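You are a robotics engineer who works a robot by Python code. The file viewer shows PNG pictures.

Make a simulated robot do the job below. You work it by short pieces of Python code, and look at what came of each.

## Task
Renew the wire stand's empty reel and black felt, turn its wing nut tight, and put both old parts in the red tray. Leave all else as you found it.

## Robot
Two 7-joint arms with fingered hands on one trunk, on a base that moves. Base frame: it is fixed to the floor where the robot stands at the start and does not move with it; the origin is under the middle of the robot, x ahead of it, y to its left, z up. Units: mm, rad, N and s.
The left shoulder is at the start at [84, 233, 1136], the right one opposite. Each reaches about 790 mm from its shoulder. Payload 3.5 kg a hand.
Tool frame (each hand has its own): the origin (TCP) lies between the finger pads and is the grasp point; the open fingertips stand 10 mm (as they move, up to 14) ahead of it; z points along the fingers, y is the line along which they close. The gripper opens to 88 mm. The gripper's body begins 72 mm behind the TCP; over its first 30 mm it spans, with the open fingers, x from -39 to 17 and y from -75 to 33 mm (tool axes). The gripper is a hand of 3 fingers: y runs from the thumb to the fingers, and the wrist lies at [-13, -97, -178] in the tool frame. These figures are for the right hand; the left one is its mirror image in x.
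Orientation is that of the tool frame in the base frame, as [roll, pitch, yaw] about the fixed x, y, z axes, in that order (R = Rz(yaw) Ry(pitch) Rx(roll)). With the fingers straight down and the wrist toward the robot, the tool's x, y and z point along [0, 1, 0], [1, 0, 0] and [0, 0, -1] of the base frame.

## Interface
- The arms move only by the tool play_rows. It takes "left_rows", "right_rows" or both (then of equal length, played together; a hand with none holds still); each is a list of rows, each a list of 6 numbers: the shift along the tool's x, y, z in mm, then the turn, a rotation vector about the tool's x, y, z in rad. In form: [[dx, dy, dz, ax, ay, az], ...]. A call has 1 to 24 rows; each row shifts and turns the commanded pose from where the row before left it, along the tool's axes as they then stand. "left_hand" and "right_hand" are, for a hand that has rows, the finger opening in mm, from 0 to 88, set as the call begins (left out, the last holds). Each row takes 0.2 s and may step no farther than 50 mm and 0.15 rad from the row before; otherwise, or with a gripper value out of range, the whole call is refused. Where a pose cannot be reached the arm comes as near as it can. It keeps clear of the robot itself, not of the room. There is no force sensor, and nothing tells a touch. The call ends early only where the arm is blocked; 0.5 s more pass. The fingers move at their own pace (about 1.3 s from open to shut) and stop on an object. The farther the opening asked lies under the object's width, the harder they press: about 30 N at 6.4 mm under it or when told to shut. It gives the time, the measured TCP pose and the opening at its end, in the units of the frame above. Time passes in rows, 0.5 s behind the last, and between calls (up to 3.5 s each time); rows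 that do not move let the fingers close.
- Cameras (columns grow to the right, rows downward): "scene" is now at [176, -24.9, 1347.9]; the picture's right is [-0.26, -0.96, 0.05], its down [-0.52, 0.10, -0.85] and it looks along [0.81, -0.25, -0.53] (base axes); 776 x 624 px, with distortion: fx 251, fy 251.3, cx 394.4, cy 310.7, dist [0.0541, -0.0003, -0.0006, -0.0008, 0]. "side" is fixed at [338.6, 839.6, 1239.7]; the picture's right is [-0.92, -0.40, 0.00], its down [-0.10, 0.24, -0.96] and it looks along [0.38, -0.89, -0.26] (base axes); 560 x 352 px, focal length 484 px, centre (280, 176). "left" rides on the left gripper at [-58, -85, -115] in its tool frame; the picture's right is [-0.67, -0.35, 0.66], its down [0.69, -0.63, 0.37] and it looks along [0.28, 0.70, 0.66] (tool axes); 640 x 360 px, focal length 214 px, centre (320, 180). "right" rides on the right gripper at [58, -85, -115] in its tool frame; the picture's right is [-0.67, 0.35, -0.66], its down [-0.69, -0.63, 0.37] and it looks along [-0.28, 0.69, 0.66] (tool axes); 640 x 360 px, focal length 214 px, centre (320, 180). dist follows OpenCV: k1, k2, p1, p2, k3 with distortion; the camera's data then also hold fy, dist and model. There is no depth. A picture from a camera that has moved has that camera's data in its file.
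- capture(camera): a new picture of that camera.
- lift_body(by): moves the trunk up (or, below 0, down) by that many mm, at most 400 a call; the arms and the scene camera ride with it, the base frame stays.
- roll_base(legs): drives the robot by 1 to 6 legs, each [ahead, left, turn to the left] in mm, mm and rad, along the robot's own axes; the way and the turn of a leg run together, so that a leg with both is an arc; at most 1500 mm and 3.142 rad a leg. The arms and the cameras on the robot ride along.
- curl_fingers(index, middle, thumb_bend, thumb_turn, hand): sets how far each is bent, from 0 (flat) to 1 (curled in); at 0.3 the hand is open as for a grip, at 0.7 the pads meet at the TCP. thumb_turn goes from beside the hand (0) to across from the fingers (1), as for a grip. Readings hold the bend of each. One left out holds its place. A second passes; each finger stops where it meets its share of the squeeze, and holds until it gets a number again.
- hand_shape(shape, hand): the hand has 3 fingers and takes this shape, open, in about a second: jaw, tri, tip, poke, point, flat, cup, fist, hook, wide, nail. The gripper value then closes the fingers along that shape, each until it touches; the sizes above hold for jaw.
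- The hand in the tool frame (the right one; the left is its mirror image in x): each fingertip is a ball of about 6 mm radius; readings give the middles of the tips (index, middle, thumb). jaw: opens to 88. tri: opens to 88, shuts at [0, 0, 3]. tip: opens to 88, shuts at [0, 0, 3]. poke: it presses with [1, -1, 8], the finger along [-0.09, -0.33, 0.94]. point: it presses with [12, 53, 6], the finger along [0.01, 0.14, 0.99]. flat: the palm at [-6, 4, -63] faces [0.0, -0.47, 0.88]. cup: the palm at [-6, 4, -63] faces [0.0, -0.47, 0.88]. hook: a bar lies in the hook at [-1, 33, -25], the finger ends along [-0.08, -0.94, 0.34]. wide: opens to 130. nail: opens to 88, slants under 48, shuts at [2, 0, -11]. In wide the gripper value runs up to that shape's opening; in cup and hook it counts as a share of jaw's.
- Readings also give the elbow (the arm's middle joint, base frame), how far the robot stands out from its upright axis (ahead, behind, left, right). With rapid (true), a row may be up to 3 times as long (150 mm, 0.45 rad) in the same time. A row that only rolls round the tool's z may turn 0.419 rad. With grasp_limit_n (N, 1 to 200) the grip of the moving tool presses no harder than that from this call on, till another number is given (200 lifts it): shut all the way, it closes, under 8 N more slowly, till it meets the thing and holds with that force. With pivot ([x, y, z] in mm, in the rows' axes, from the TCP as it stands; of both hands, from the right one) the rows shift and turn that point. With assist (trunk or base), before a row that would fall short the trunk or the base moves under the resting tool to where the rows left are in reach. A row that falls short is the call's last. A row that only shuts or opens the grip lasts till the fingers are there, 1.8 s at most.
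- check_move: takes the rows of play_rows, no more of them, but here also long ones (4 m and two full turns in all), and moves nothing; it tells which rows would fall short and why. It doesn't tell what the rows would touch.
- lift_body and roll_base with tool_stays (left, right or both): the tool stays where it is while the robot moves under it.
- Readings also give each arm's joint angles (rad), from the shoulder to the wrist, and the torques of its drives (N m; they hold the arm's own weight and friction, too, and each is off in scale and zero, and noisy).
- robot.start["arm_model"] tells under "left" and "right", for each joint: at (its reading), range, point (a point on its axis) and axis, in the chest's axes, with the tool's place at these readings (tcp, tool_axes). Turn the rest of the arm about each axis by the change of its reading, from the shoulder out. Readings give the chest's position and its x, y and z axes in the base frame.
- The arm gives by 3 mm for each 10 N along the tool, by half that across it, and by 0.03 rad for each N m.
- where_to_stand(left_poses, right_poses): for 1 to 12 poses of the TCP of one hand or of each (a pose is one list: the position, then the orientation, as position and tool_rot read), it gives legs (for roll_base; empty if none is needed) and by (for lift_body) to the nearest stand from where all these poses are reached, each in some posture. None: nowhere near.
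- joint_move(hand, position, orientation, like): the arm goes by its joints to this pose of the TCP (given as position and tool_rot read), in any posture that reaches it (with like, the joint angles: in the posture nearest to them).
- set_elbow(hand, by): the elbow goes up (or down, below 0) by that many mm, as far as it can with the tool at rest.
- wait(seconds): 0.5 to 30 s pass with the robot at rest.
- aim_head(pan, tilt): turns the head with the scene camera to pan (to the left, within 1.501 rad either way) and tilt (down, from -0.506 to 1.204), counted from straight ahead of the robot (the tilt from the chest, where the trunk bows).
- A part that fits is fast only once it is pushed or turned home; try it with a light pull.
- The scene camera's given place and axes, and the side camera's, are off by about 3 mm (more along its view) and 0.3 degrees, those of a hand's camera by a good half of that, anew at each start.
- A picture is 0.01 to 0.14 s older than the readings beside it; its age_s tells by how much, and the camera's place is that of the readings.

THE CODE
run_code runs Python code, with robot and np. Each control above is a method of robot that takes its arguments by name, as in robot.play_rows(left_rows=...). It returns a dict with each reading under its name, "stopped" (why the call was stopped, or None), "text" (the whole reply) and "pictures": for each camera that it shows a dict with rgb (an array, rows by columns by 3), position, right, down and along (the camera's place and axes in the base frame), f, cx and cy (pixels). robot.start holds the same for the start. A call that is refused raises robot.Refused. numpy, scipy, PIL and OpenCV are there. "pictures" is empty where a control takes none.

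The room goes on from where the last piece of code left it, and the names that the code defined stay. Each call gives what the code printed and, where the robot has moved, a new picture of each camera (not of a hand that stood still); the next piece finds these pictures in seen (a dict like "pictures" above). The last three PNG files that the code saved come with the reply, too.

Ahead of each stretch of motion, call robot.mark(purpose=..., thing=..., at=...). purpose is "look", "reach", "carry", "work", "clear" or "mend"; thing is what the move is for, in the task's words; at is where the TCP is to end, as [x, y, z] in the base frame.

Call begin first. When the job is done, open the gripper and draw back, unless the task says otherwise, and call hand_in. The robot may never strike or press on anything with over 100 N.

Request:
begin()

```text
The code runs in /workdir/runs/start0.
clock: 0.0
left_position: [434.6, 204.8, 1158.8]
left_tool_rot: [-3.141, 0.001, 1.572]
left_finger_gap: 87.6
left_shape: jaw
left_bend: [0.3, 0.3, 0.3, 0.97]
left_fingertips: [[-5.8, 48.8, 2.0], [8.9, 49.7, 3.2], [0.2, -49.9, 0.8]]
left_joint angles: [1.817, 1.447, -0.883, 2.182, 2.244, -2.019, 1.854]
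left_joint torques: [9.84, 2.73, 4.81, -3.17, -0.23, -0.17, -0.01]
left_elbow: [236.5, 472.1, 1239.0]
right_position: [470.8, -194.5, 1132.7]
right_tool_rot: [-3.139, -0.002, 1.571]
right_finger_gap: 87.4
right_shape: jaw
right_bend: [0.3, 0.3, 0.3, 0.97]
right_fingertips: [[4.5, 49.0, 2.2], [-9.5, 50.4, 2.6], [-0.2, -50.4, 1.3]]
right_joint angles: [1.831, 1.388, -1.035, 2.121, -2.267, 1.876, -2.566]
right_joint torques: [9.65, 3.08, 4.75, -2.56, -0.39, -0.09, -0.1]
right_elbow: [255.9, -459.3, 1235.8]
trunk travel left (down, up): [-200.0, 255.0]
robot x, y, heading: [-2.4, 2.5, -0.006]
stands out: [536.0, 230.0, 535.0, 522.0]
chest position: [24.0, -0.2, 1122.3]
chest axes: [[0.9848, 0.0, -0.1739], [0.0, 1.0, 0.0], [0.1739, 0.0, 0.9848]]
head pan, tilt: [-0.272, 0.391]
at 0 s; pictures: scene, right, left, side
```

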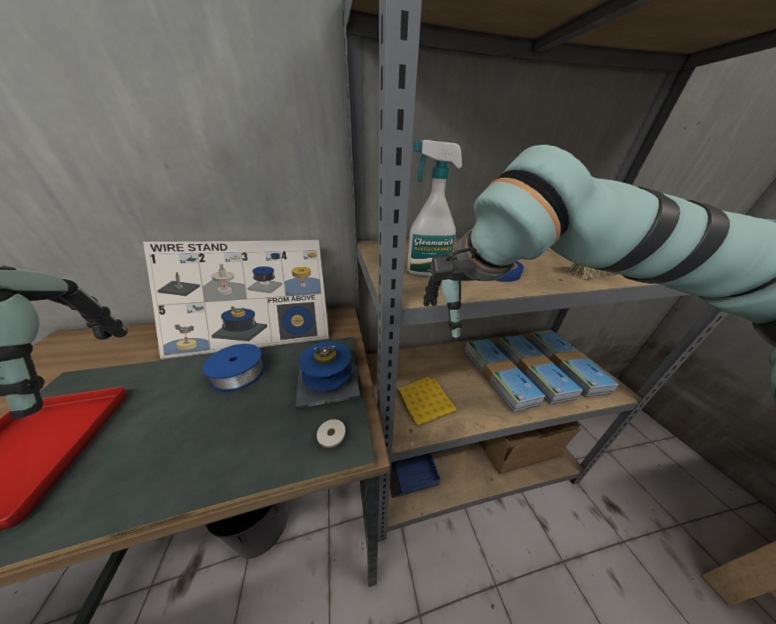

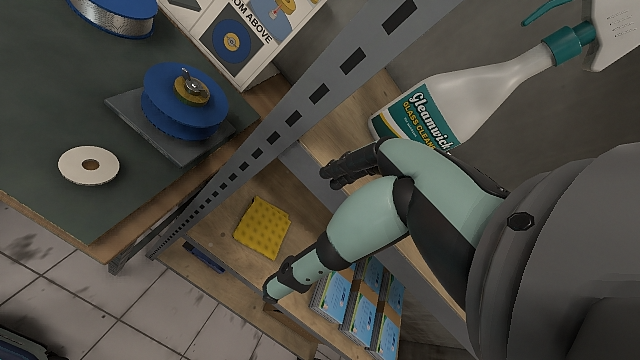

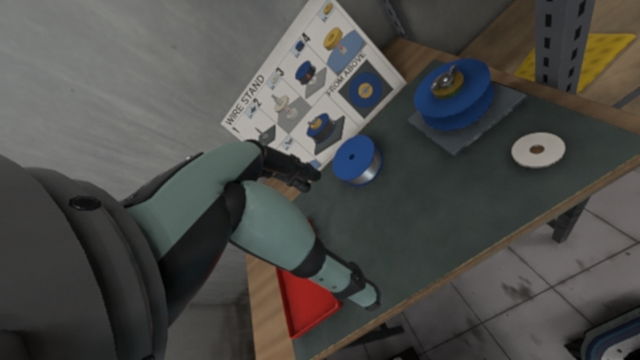

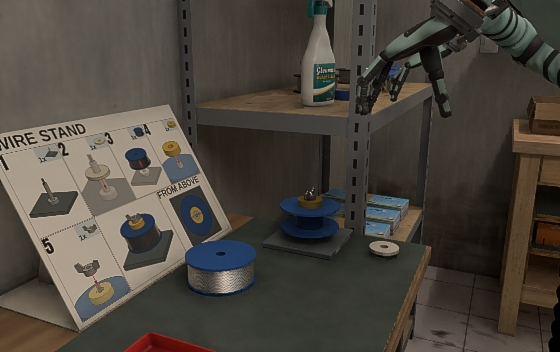

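```python
from PIL import Image
import cv2, json
print(robot.start.keys())
P=robot.start['pictures']
for k,v in P.items():
    print(k,{a:(b if a!='rgb' else b.shape) for a,b in v.items()})
def crop(img,box,s,name):
    im=Image.fromarray(img).crop(box); im=im.resize((int(im.width*s),int(im.height*s)),Image.LANCZOS); im.save(name)
crop(P['scene']['rgb'],(135,230,385,460),4.5,'a.png')
crop(P['side']['rgb'],(0,95,260,340),4.5,'b.png')
crop(P['right']['rgb'],(40,0,340,200),4,'c.png')
print(robot.start['arm_model'])
```

```text
dict_keys(['stopped', 'text', 'clock', 'left_position', 'left_tool_rot', 'left_finger_gap', 'left_shape', 'left_bend', 'left_fingertips', 'left_joint angles', 'left_joint torques', 'left_elbow', 'right_position', 'right_tool_rot', 'right_finger_gap', 'right_shape', 'right_bend', 'right_fingertips', 'right_joint angles', 'right_joint torques', 'right_elbow', 'trunk travel left (down, up)', 'robot x, y, heading', 'stands out', 'chest position', 'chest axes', 'head pan, tilt', 'pictures', 'arm_model'])
scene {'position': array([ 176. ,  -24.9, 1347.9]), 'right': array([-0.2646, -0.9632,  0.0468]), 'down': array([-0.5227,  0.1025, -0.8463]), 'along': array([ 0.8104, -0.2484, -0.5306]), 'f': 251.0, 'cx': 394.4, 'cy': 310.7, 'fy': 251.3, 'dist': array([ 0.0541, -0.0003, -0.0006, -0.0008,  0.    ]), 'model': 'radial', 'age_s': 0.122, 'rgb': (624, 776, 3)}
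right {'position': array([ 386.8, -137.1, 1246.9]), 'right': array([ 0.3502, -0.6706,  0.654 ]), 'down': array([-0.6293, -0.6856, -0.366 ]), 'along': array([ 0.6938, -0.2833, -0.6621]), 'f': 214.5, 'cx': 320.0, 'cy': 180.0, 'age_s': 0.121, 'rgb': (360, 640, 3)}
left {'position': array([ 349. ,  148.4, 1272.6]), 'right': array([-0.3479, -0.6714, -0.6545]), 'down': array([-0.6305,  0.6841, -0.3667]), 'along': array([ 0.6938,  0.2851, -0.6612]), 'f': 214.5, 'cx': 320.0, 'cy': 180.0, 'age_s': 0.125, 'rgb': (360, 640, 3)}
side {'position': array([ 338.6,  839.6, 1239.7]), 'right': array([-0.9182, -0.3962,  0.    ]), 'down': array([-0.1045,  0.2421, -0.9646]), 'along': array([ 0.3822, -0.8857, -0.2637]), 'f': 483.6, 'cx': 280.0, 'cy': 176.0, 'age_s': 0.134, 'rgb': (352, 560, 3)}
{'left': {'at': [1.81654, 1.4474, -0.88314, 2.18166, 2.24467, -2.01987, 1.85284], 'range': [[-1.15192, 2.96706], [-0.40143, 2.56563], [-2.56563, 2.56563], [0.03491, 2.51327], [-2.86234, 2.86234], [-2.86234, 2.86234], [-3.00197, 3.00197]], 'point': [[36.4, 173.0, 0.8], [55.6, 233.0, 24.5], [91.5, 309.1, 57.6], [190.5, 470.9, 153.8], [227.3, 397.7, 203.6], [266.8, 218.5, 267.8], [307.2, 218.5, 230.4]], 'axis': [[0.0009, -0.9553, -0.2956], [-0.2461, -0.2867, 0.9259], [-0.3974, -0.8414, -0.3662], [0.7513, -0.0692, -0.6564], [-0.2037, 0.9217, -0.3303], [-0.9326, 0.24, -0.2696], [-0.733, 0.0, 0.6803]], 'slides': [False, False, False, False, False, False, False], 'tcp': [393.5, 205.8, 109.8], 'tool_axes': [[-0.0008, 1.0, -0.0009], [0.9844, 0.001, 0.176], [0.176, -0.0008, -0.9844]]}, 'right': {'at': [1.83102, 1.38823, -1.03463, 2.12005, -2.26736, 1.87605, -2.56598], 'range': [[-1.15192, 2.96706], [-0.40143, 2.56563], [-2.56563, 2.56563], [0.03491, 2.51327], [-2.86234, 2.86234], [-2.86234, 2.86234], [-3.00197,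 3.00197]], 'point': [[36.4, -173.1, 0.8], [55.5, -233.0, 24.7], [95.9, -306.3, 58.8], [207.6, -460.4, 154.0], [253.4, -387.2, 195.8], [307.9, -207.9, 247.5], [348.2, -207.9, 210.1]], 'axis': [[-0.0009, -0.9554, 0.2955], [0.2602, -0.2855, -0.9224], [0.4472, -0.811, 0.3772], [-0.6609, -0.0154, 0.7503], [0.2805, 0.9222, 0.2661], [0.0451, 0.7265, -0.6857], [0.7326, 0.0004, -0.6807]], 'slides': [False, False, False, False, False, False, False], 'tcp': [434.5, -195.1, 89.5], 'tool_axes': [[-0.0005, 1.0, 0.0001], [0.9845, 0.0005, 0.1754], [0.1754, 0.0002, -0.9845]]}}
at 0 s; pictures: a.png, b.png, c.png
```

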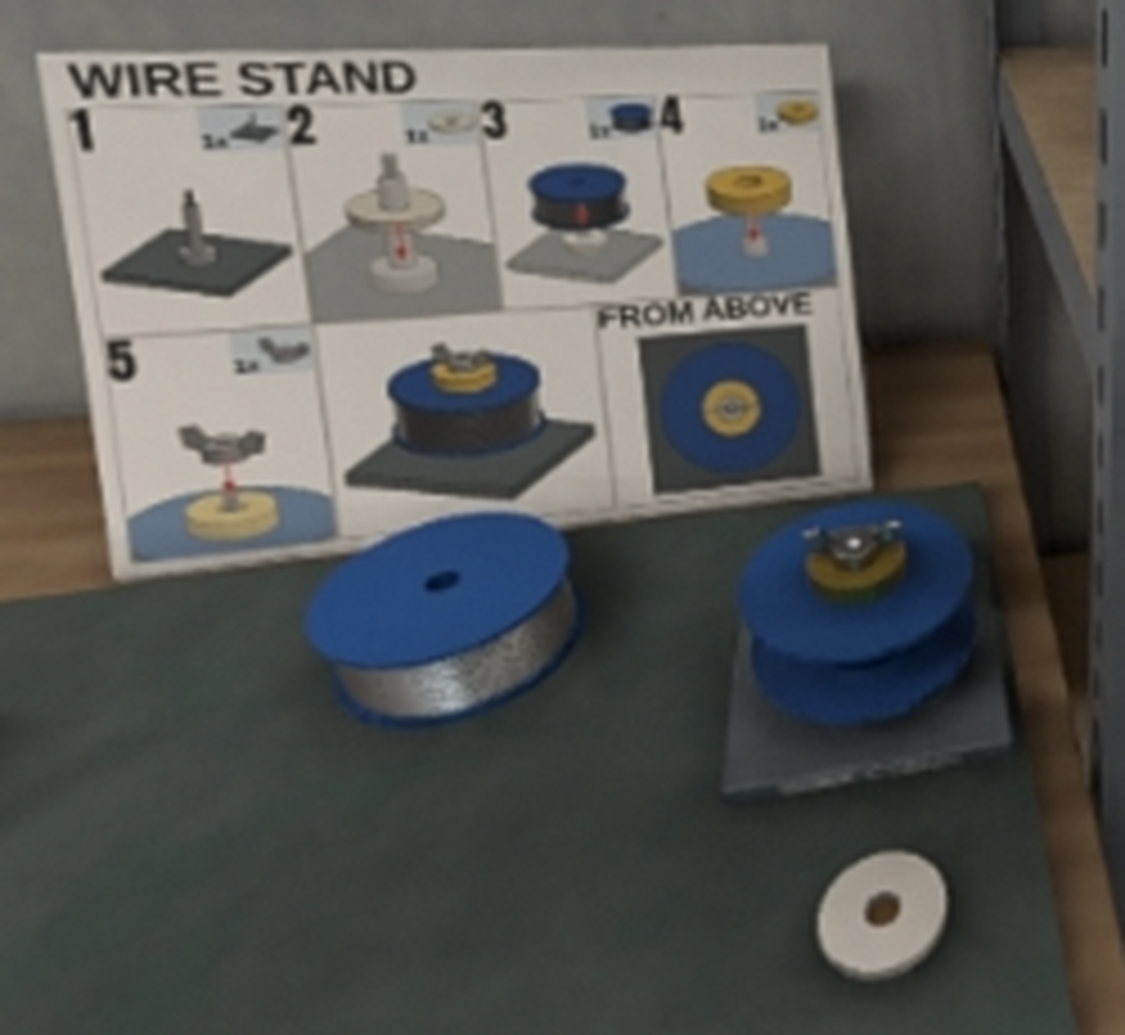

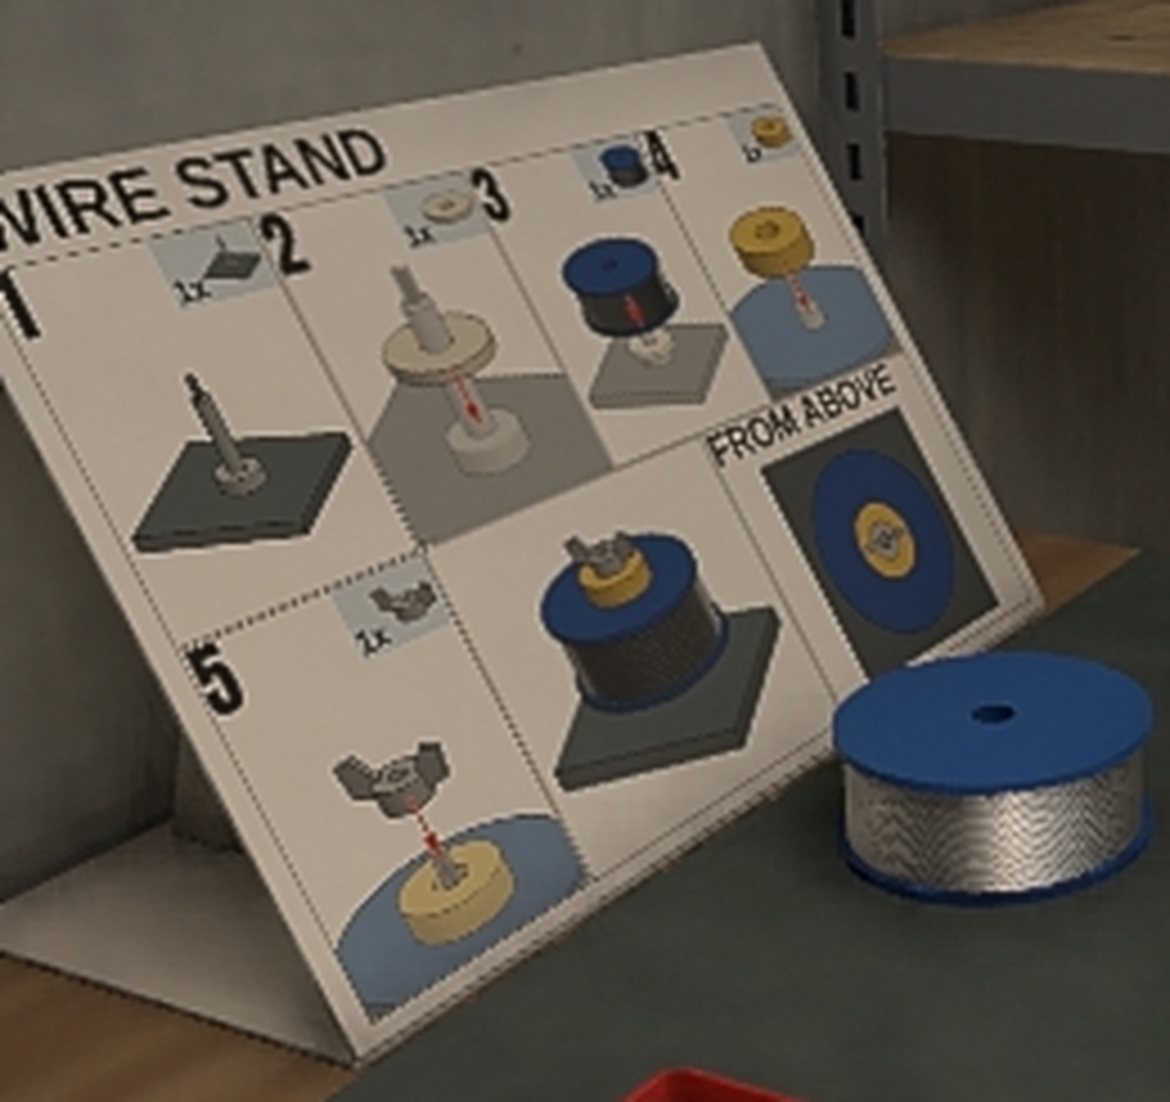

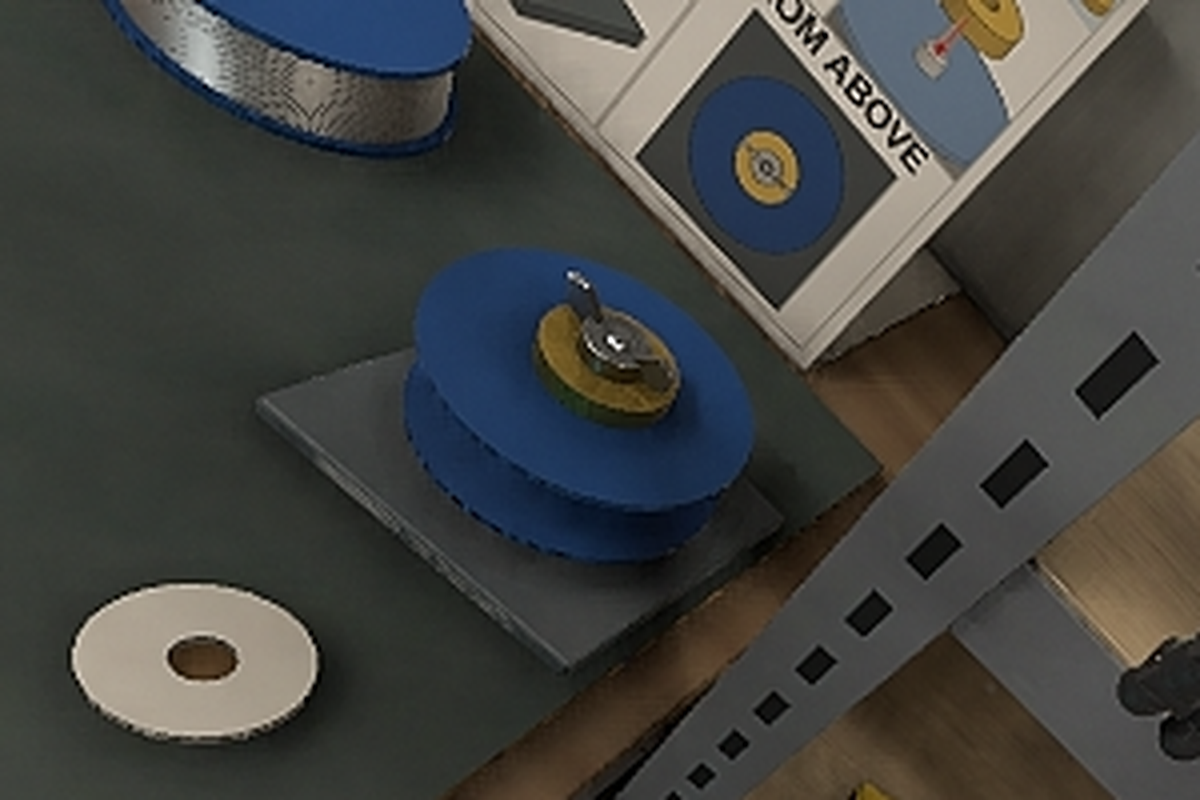

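```python
from PIL import ImageDraw
def gcrop(img,box,s,name=None,step=10,marks=None):
    im=Image.fromarray(img).crop(box); im=im.resize((int(im.width*s),int(im.height*s)),Image.BICUBIC)
    d=ImageDraw.Draw(im)
    x0,y0,x1,y1=box
    for x in range((x0//step+1)*step,x1,step):
        X=(x+0.5-x0)*s; d.line([(X,0),(X,8)],fill=(255,255,0)); d.text((X+2,8),str(x),fill=(255,255,0))
    for y in range((y0//step+1)*step,y1,step):
        Y=(y+0.5-y0)*s; d.line([(0,Y),(8,Y)],fill=(255,255,0)); d.text((10,Y-5),str(y),fill=(255,255,0))
    if marks is not None:
        for m in marks:
            m=np.array(m)
            if m.ndim==1: 
                X=(m[0]+0.5-x0)*s;Y=(m[1]+0.5-y0)*s; d.ellipse([X-3,Y-3,X+3,Y+3],outline=(255,0,0))
            else:
                d.line([((p[0]+0.5-x0)*s,(p[1]+0.5-y0)*s) for p in m],fill=(255,0,0))
    if name: im.save(name)
    return im
gcrop(P['side']['rgb'],(250,170,420,275),8,'a.png')
gcrop(P['left']['rgb'],(400,45,580,180),7,'b.png')
gcrop(P['scene']['rgb'],(280,330,380,455),9,'c.png')
```

```text
at 0 s; pictures: a.png, b.png, c.png
```

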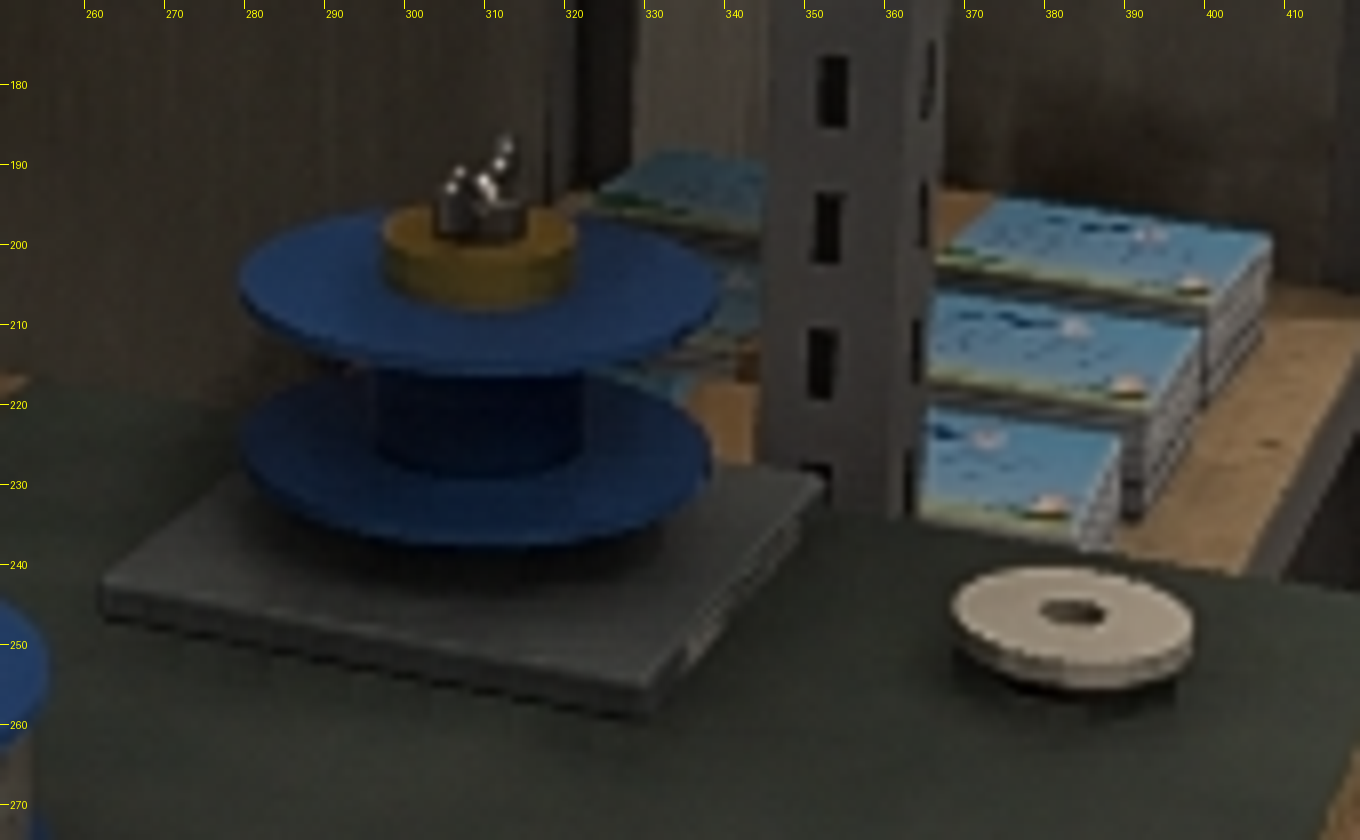

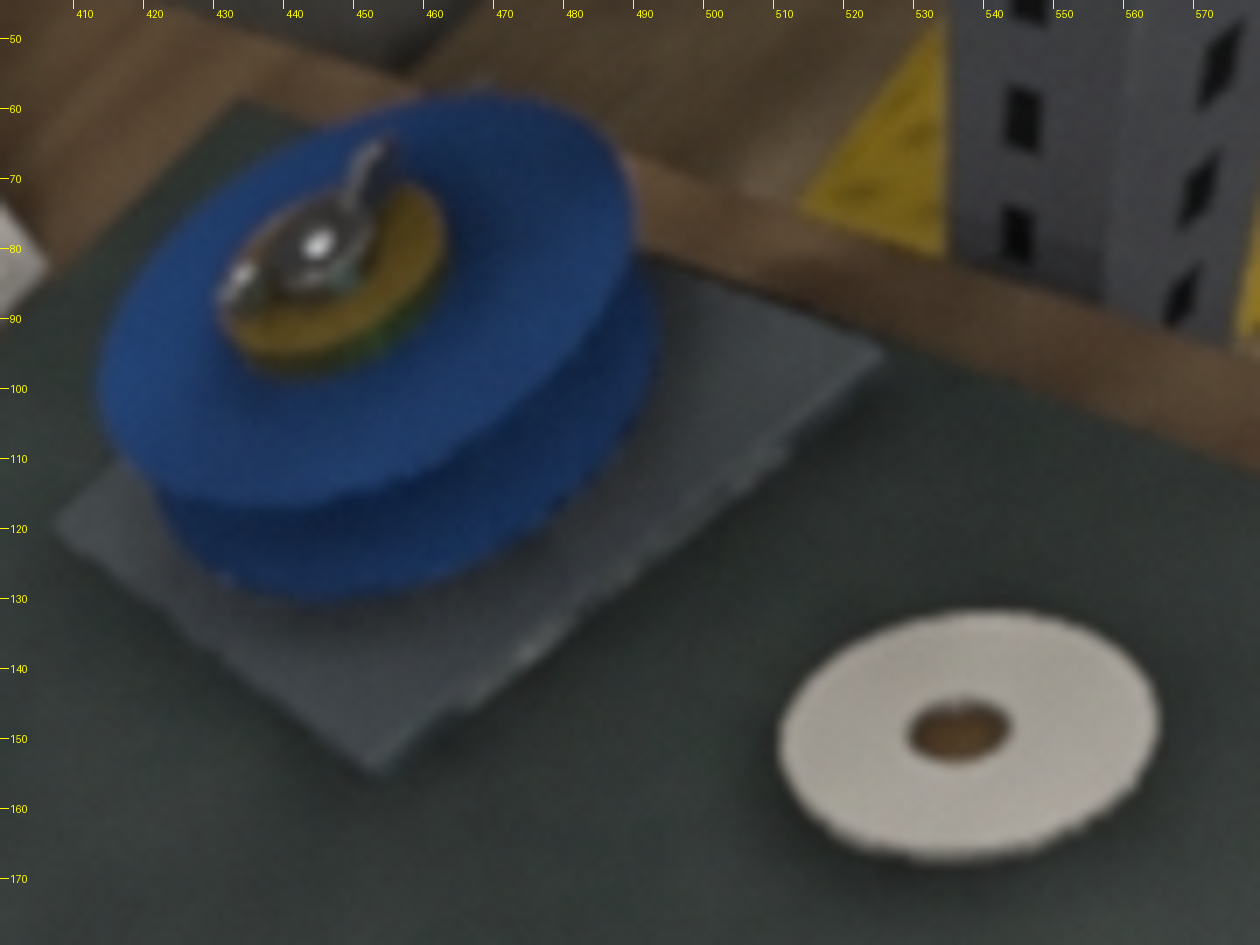

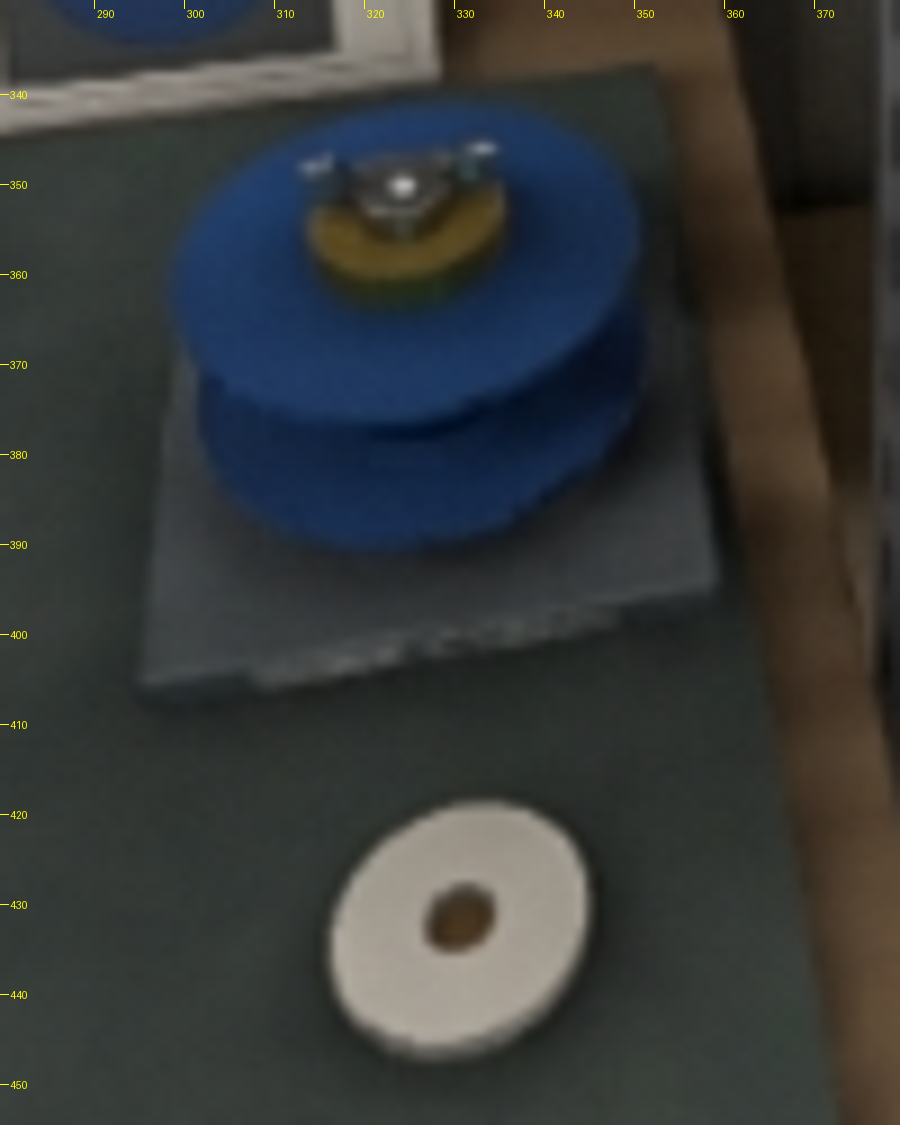

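```python
from scipy.spatial.transform import Rotation as Rot
from scipy.optimize import least_squares
np.set_printoptions(precision=2,suppress=True,linewidth=160)
def camR(c):
    M=np.array([c['right'],c['down'],c['along']]); U,S,Vt=np.linalg.svd(M); return U@Vt
def proj(c,X):
    X=np.atleast_2d(np.array(X,float)); Xc=(X-c['position'])@camR(c).T
    x=Xc[:,0]/Xc[:,2]; y=Xc[:,1]/Xc[:,2]
    if 'dist' in c:
        k1,k2,p1,p2,k3=c['dist']; r2=x*x+y*y; q=1+k1*r2+k2*r2*r2+k3*r2**3
        x,y=x*q+2*p1*x*y+p2*(r2+2*x*x), y*q+p1*(r2+2*y*y)+2*p2*x*y
    out=np.stack([c['f']*x+c['cx']-OFF,c.get('fy',c['f'])*y+c['cy']-OFF],1)
    return out[0] if len(out)==1 else out
OFF=0.5
def ray(c,uv):
    K=np.array([[c['f'],0,c['cx']-OFF],[0,c.get('fy',c['f']),c['cy']-OFF],[0,0,1.]])
    p=cv2.undistortPointsIter(np.array(uv,float).reshape(-1,1,2),K,np.array(c.get('dist',np.zeros(5)),float),None,None,(3,50,1e-9)).reshape(-1,2)
    d=np.c_[p,np.ones(len(p))]@camR(c); d/=np.linalg.norm(d,axis=1)[:,None]
    return d[0] if len(d)==1 else d
def onz(c,uv,z):
    d=np.atleast_2d(ray(c,uv)); t=(z-c['position'][2])/d[:,2]; o=c['position']+d*t[:,None]
    return o[0] if len(o)==1 else o
def tri(obs):
    A=np.zeros((3,3));b=np.zeros(3)
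    for c,uv in obs:
        d=ray(c,uv);M=np.eye(3)-np.outer(d,d);A+=M;b+=M@c['position']
    X=np.linalg.solve(A,b)
    r=least_squares(lambda X:np.concatenate([proj(c,X)-np.array(uv) for c,uv in obs]),X)
    return r.x, r.fun
S0=P
sc,sd,L,Rr=P['scene'],P['side'],P['left'],P['right']
print('felt',tri([(sc,(330.6,431.4)),(sd,(383.5,245.8)),(L,(536.6,149)),(Rr,(40+202/4-.5,658/4-.5))]))
print('nut top',tri([(sc,(324.3,350.2)),(sd,(310,192.3)),(L,(445,79.5)),(Rr,(40+616/4-.5,342/4-.5))]))
print('plate near-left',tri([(sc,(295,405.5)),(sd,(330.5,255)),(L,(453.2,154.5)),(Rr,(40+257/4-.5,402/4-.5))]))
print('plate near-right',tri([(sc,(359,394)),(sd,(352.5,229.5)),(L,(525.5,95)),(Rr,(40+567/4-.5,668/4-.5))]))
print('plate far-left',tri([(sd,(262,242.3)),(L,(407,119))]))
gcrop(P['side']['rgb'],(110,230,270,352),8,'a.png')
gcrop(P['left']['rgb'],(260,120,400,350),5,'b.png')
gcrop(P['scene']['rgb'],(0,330,280,560),5,'c.png')
```

```text
felt (array([486.75,  -4.62, 877.11]), array([-0.3 ,  1.12,  2.64, -0.5 , -2.49, -1.33,  0.26,  1.25]))
nut top (array([634.3 ,  -4.5 , 960.14]), array([-0.61,  0.06,  2.07,  1.01, -1.97, -0.97,  0.37,  0.69]))
plate near-left (array([568.46,  65.97, 872.12]), array([-0.6 ,  1.04,  2.06,  0.13, -2.32, -1.12,  0.56,  0.67]))
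plate near-right (array([564.71, -71.48, 872.52]), array([-0.16,  1.15,  1.9 , -0.28, -1.95, -0.76,  0.49,  0.89]))
plate far-left (array([710.53,  58.94, 868.54]), array([ 0.78,  0.78, -0.95, -0.9 ]))
at 0 s; pictures: a.png, b.png, c.png
```

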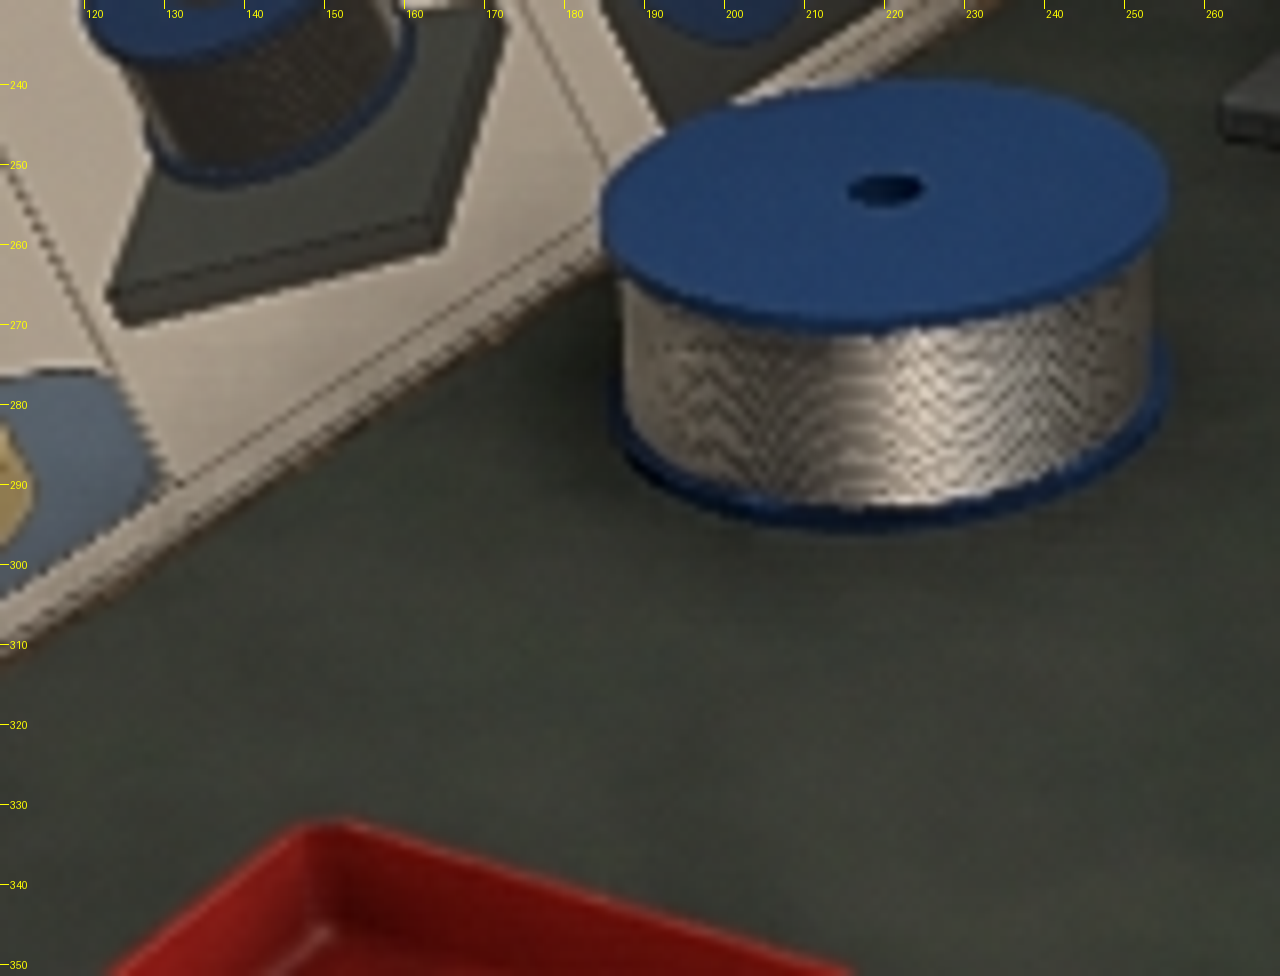

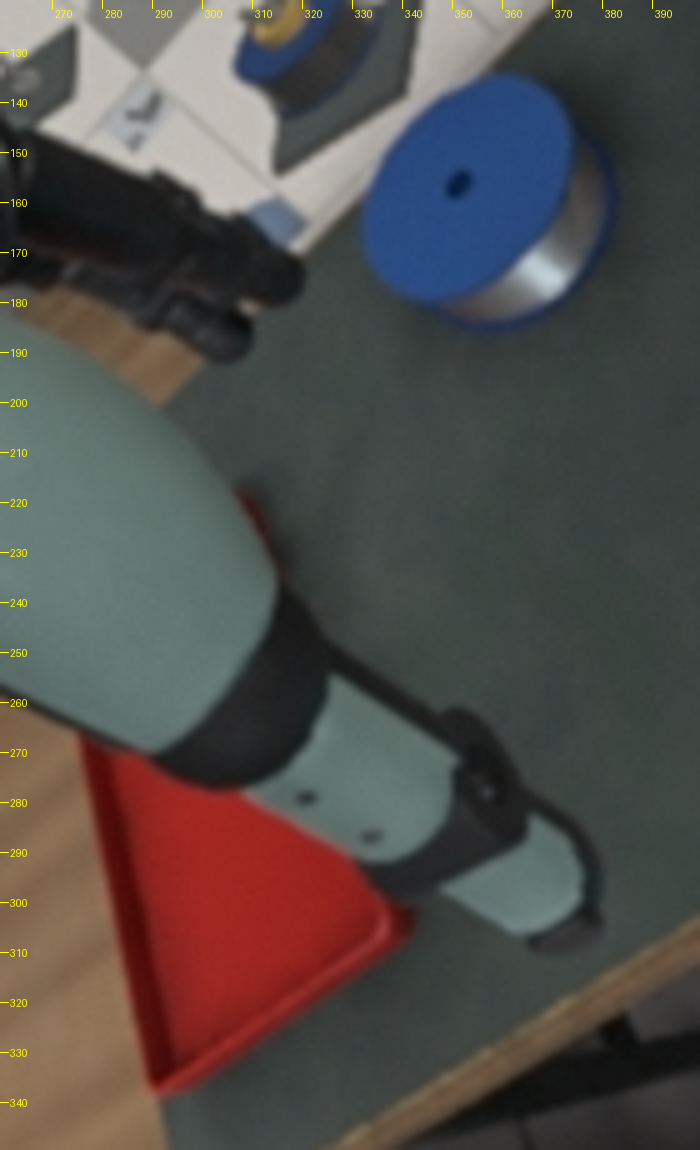

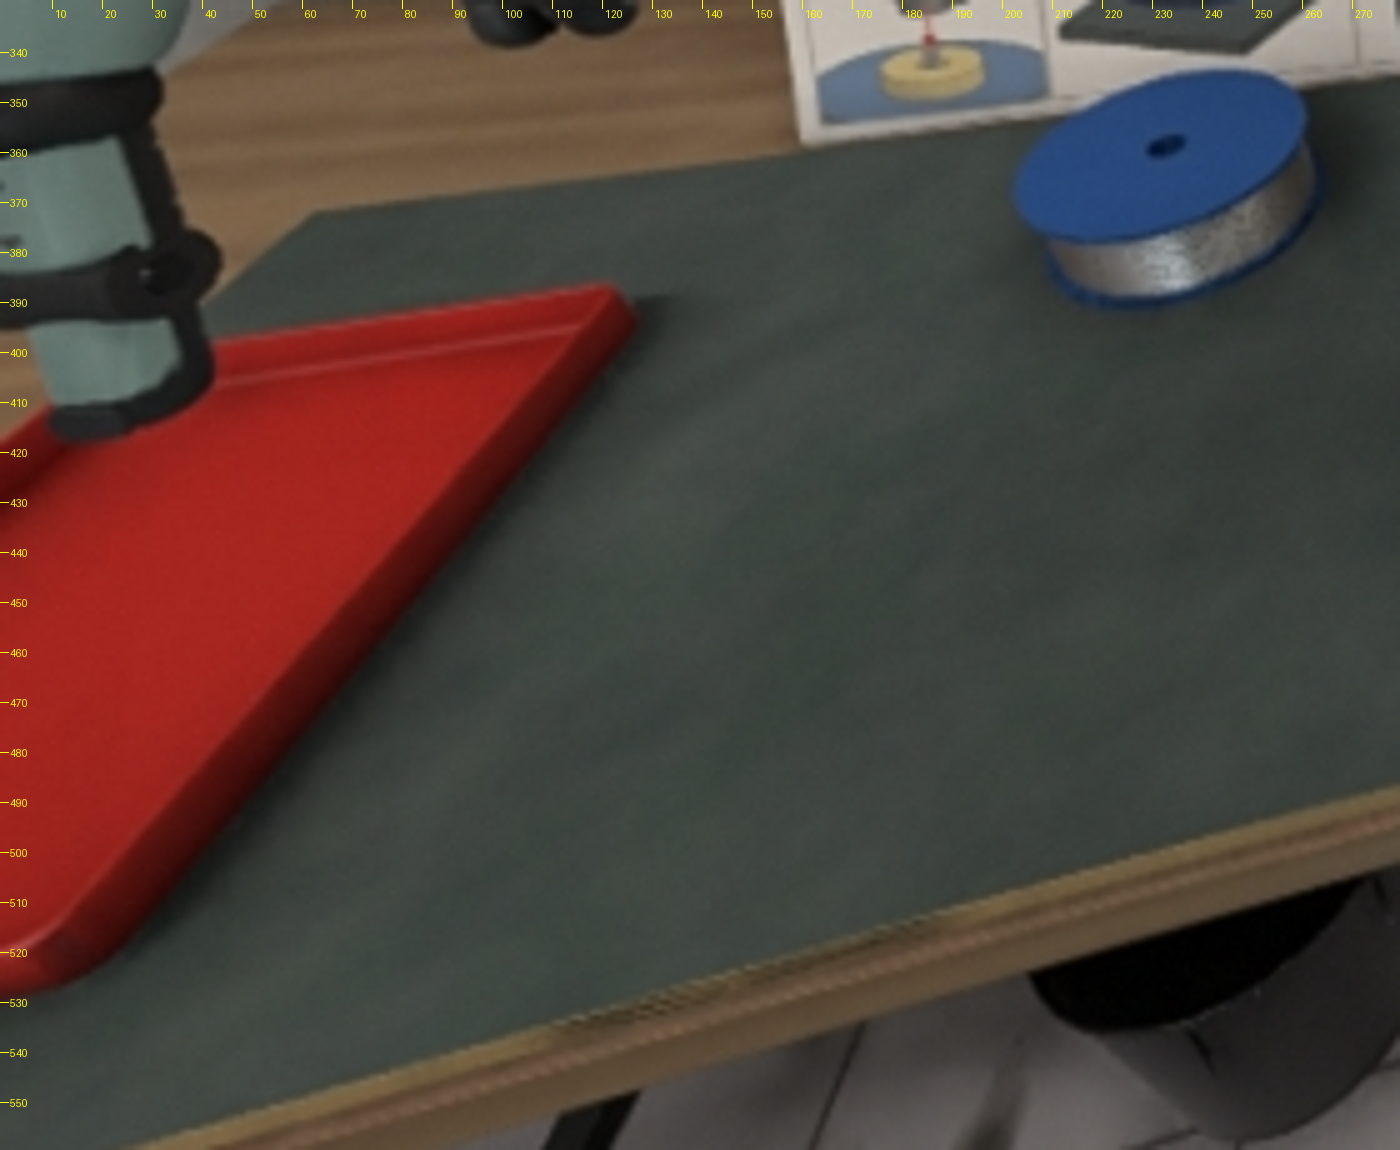

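```python
gcrop(P['right']['rgb'],(45,0,285,200),6,'a.png')
gcrop(P['left']['rgb'],(210,0,440,190),6,'b.png')
gcrop(P['scene']['rgb'],(135,230,385,370),6,'c.png')
```

```text
at 0 s; pictures: a.png, b.png, c.png
```

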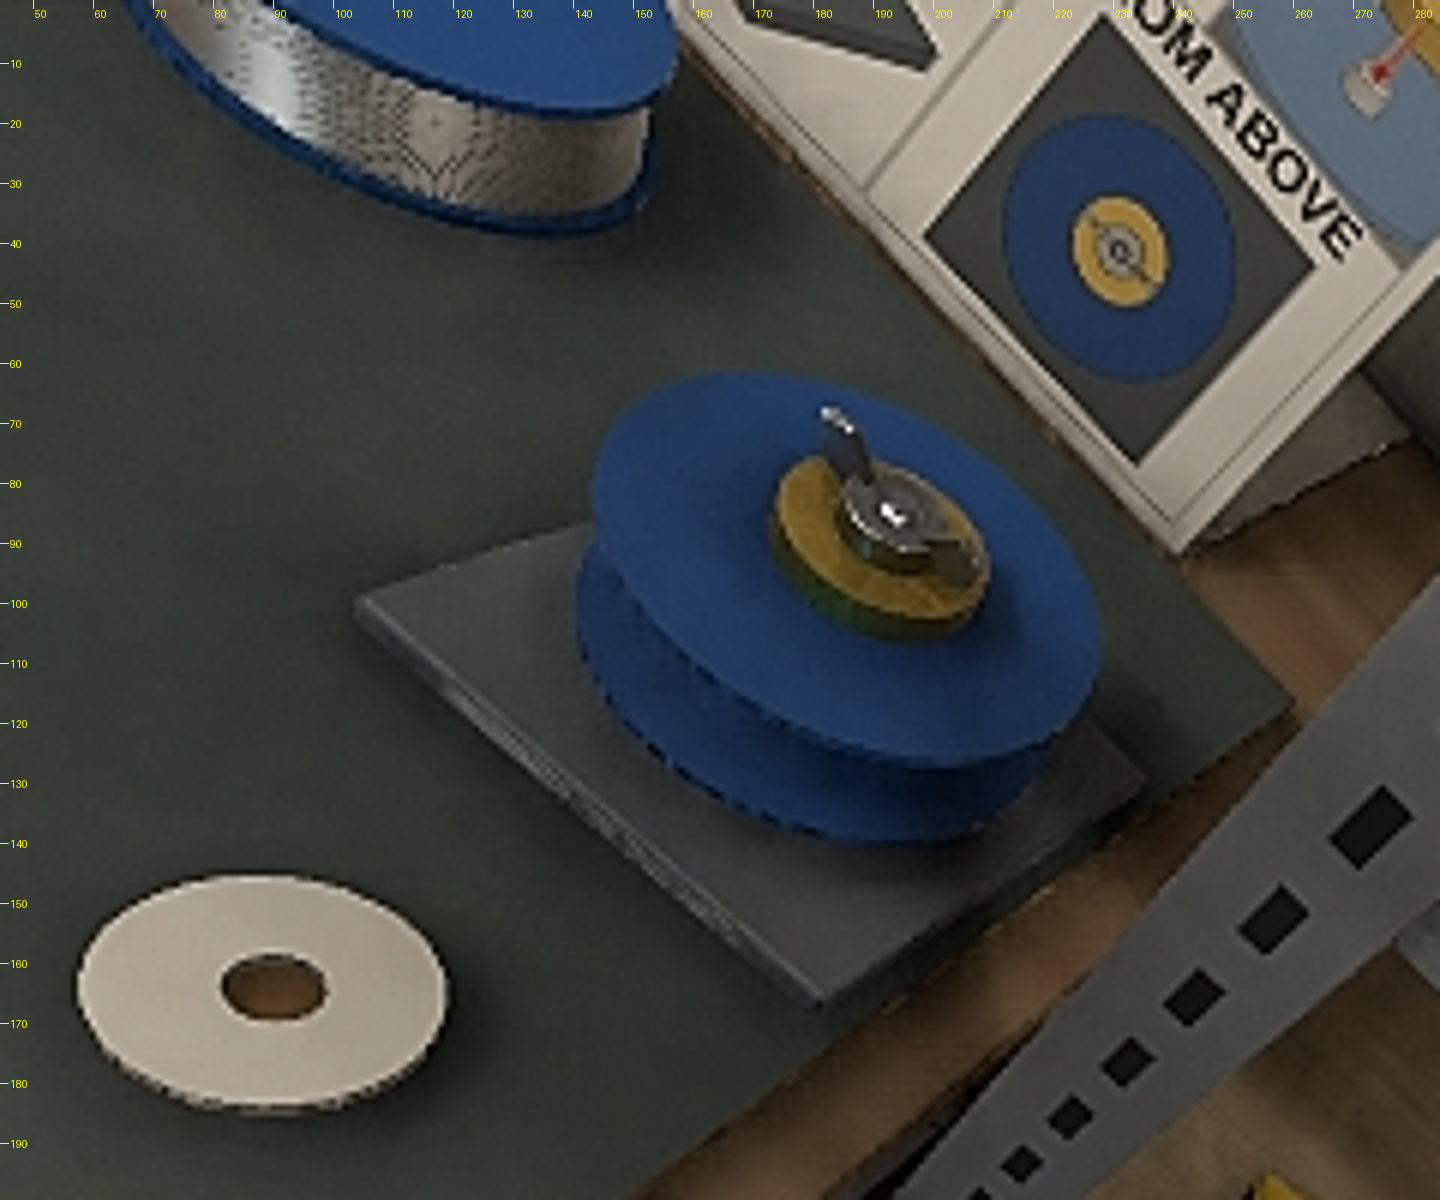

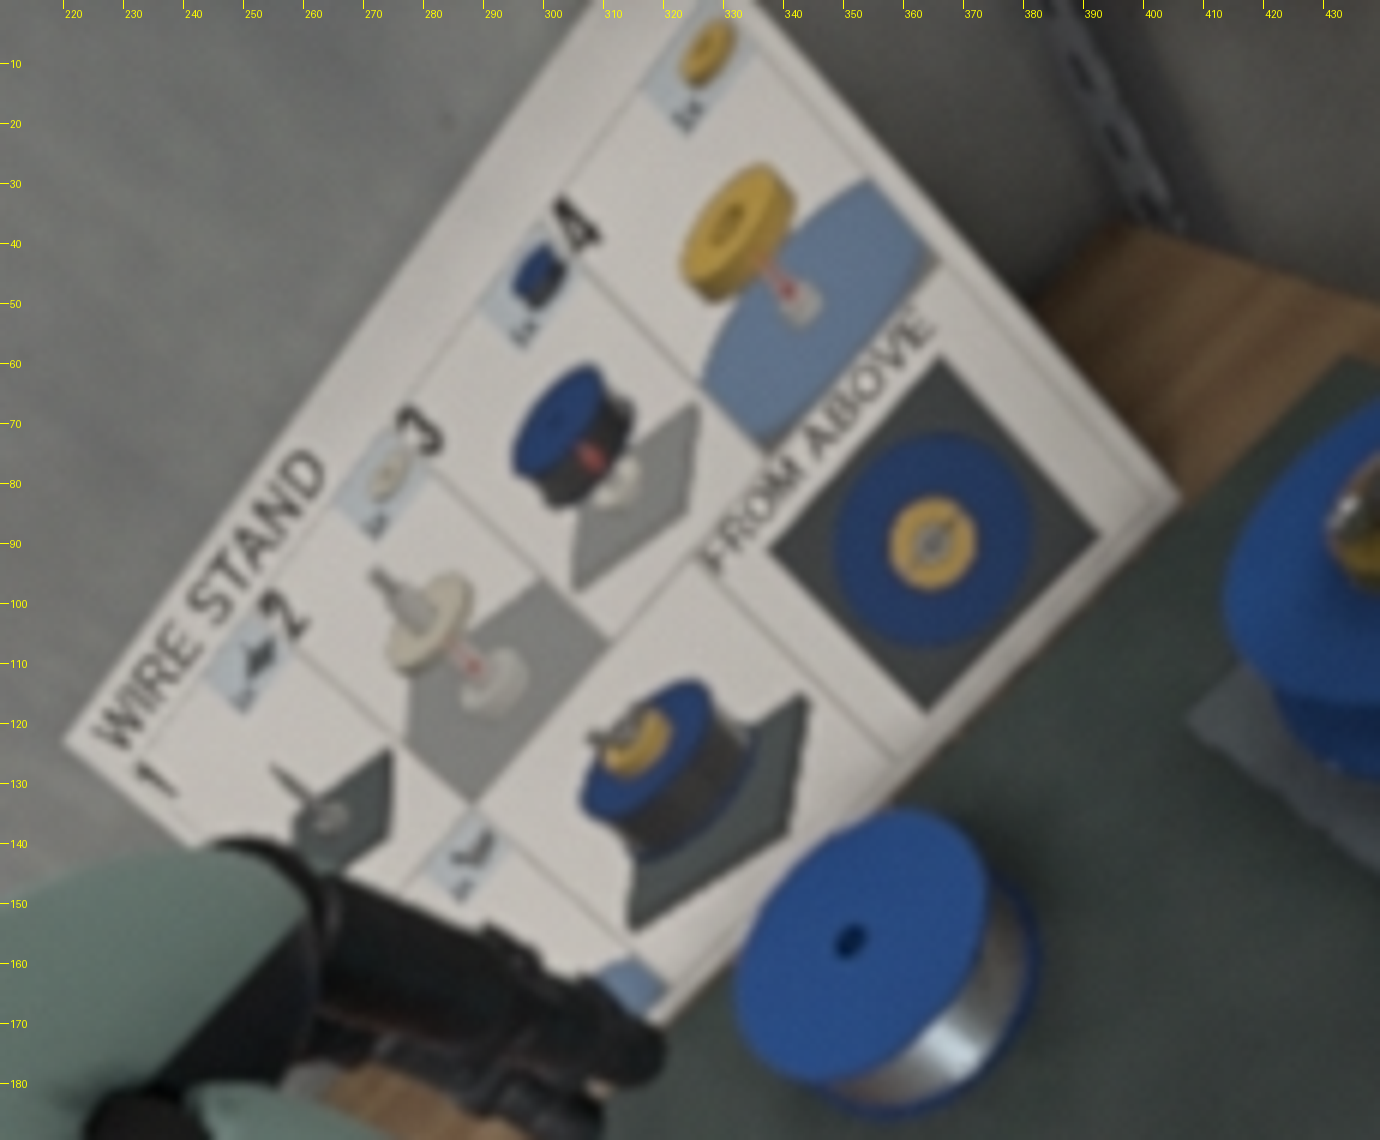

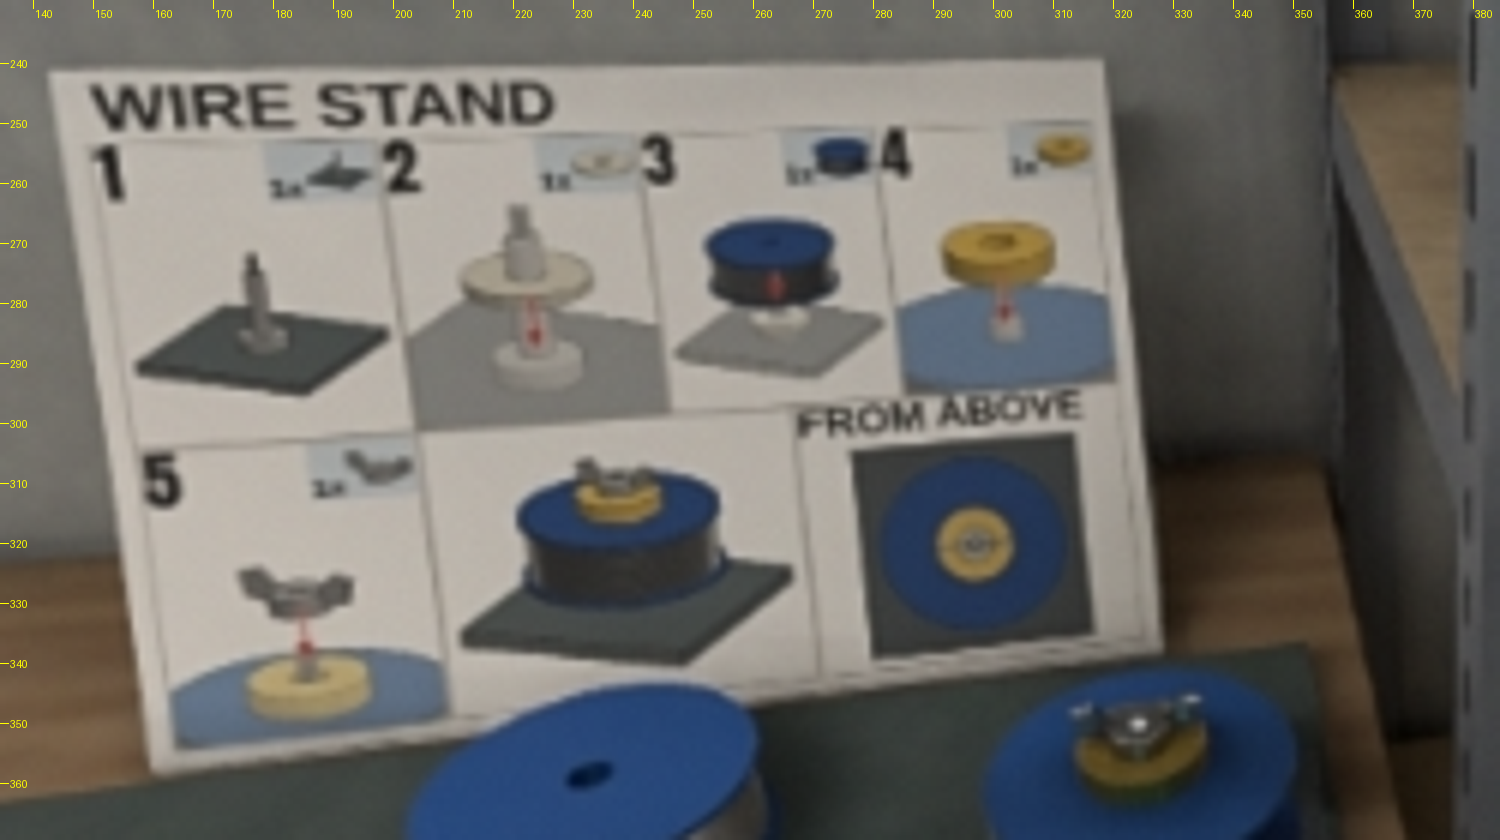

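```python
gcrop(P['side']['rgb'],(0,95,260,345),5,'a.png')
gcrop(P['side']['rgb'],(240,60,460,300),5,'b.png')
gcrop(P['scene']['rgb'],(280,200,480,500),4,'c.png')
```

```text
at 0 s; pictures: a.png, b.png, c.png
```

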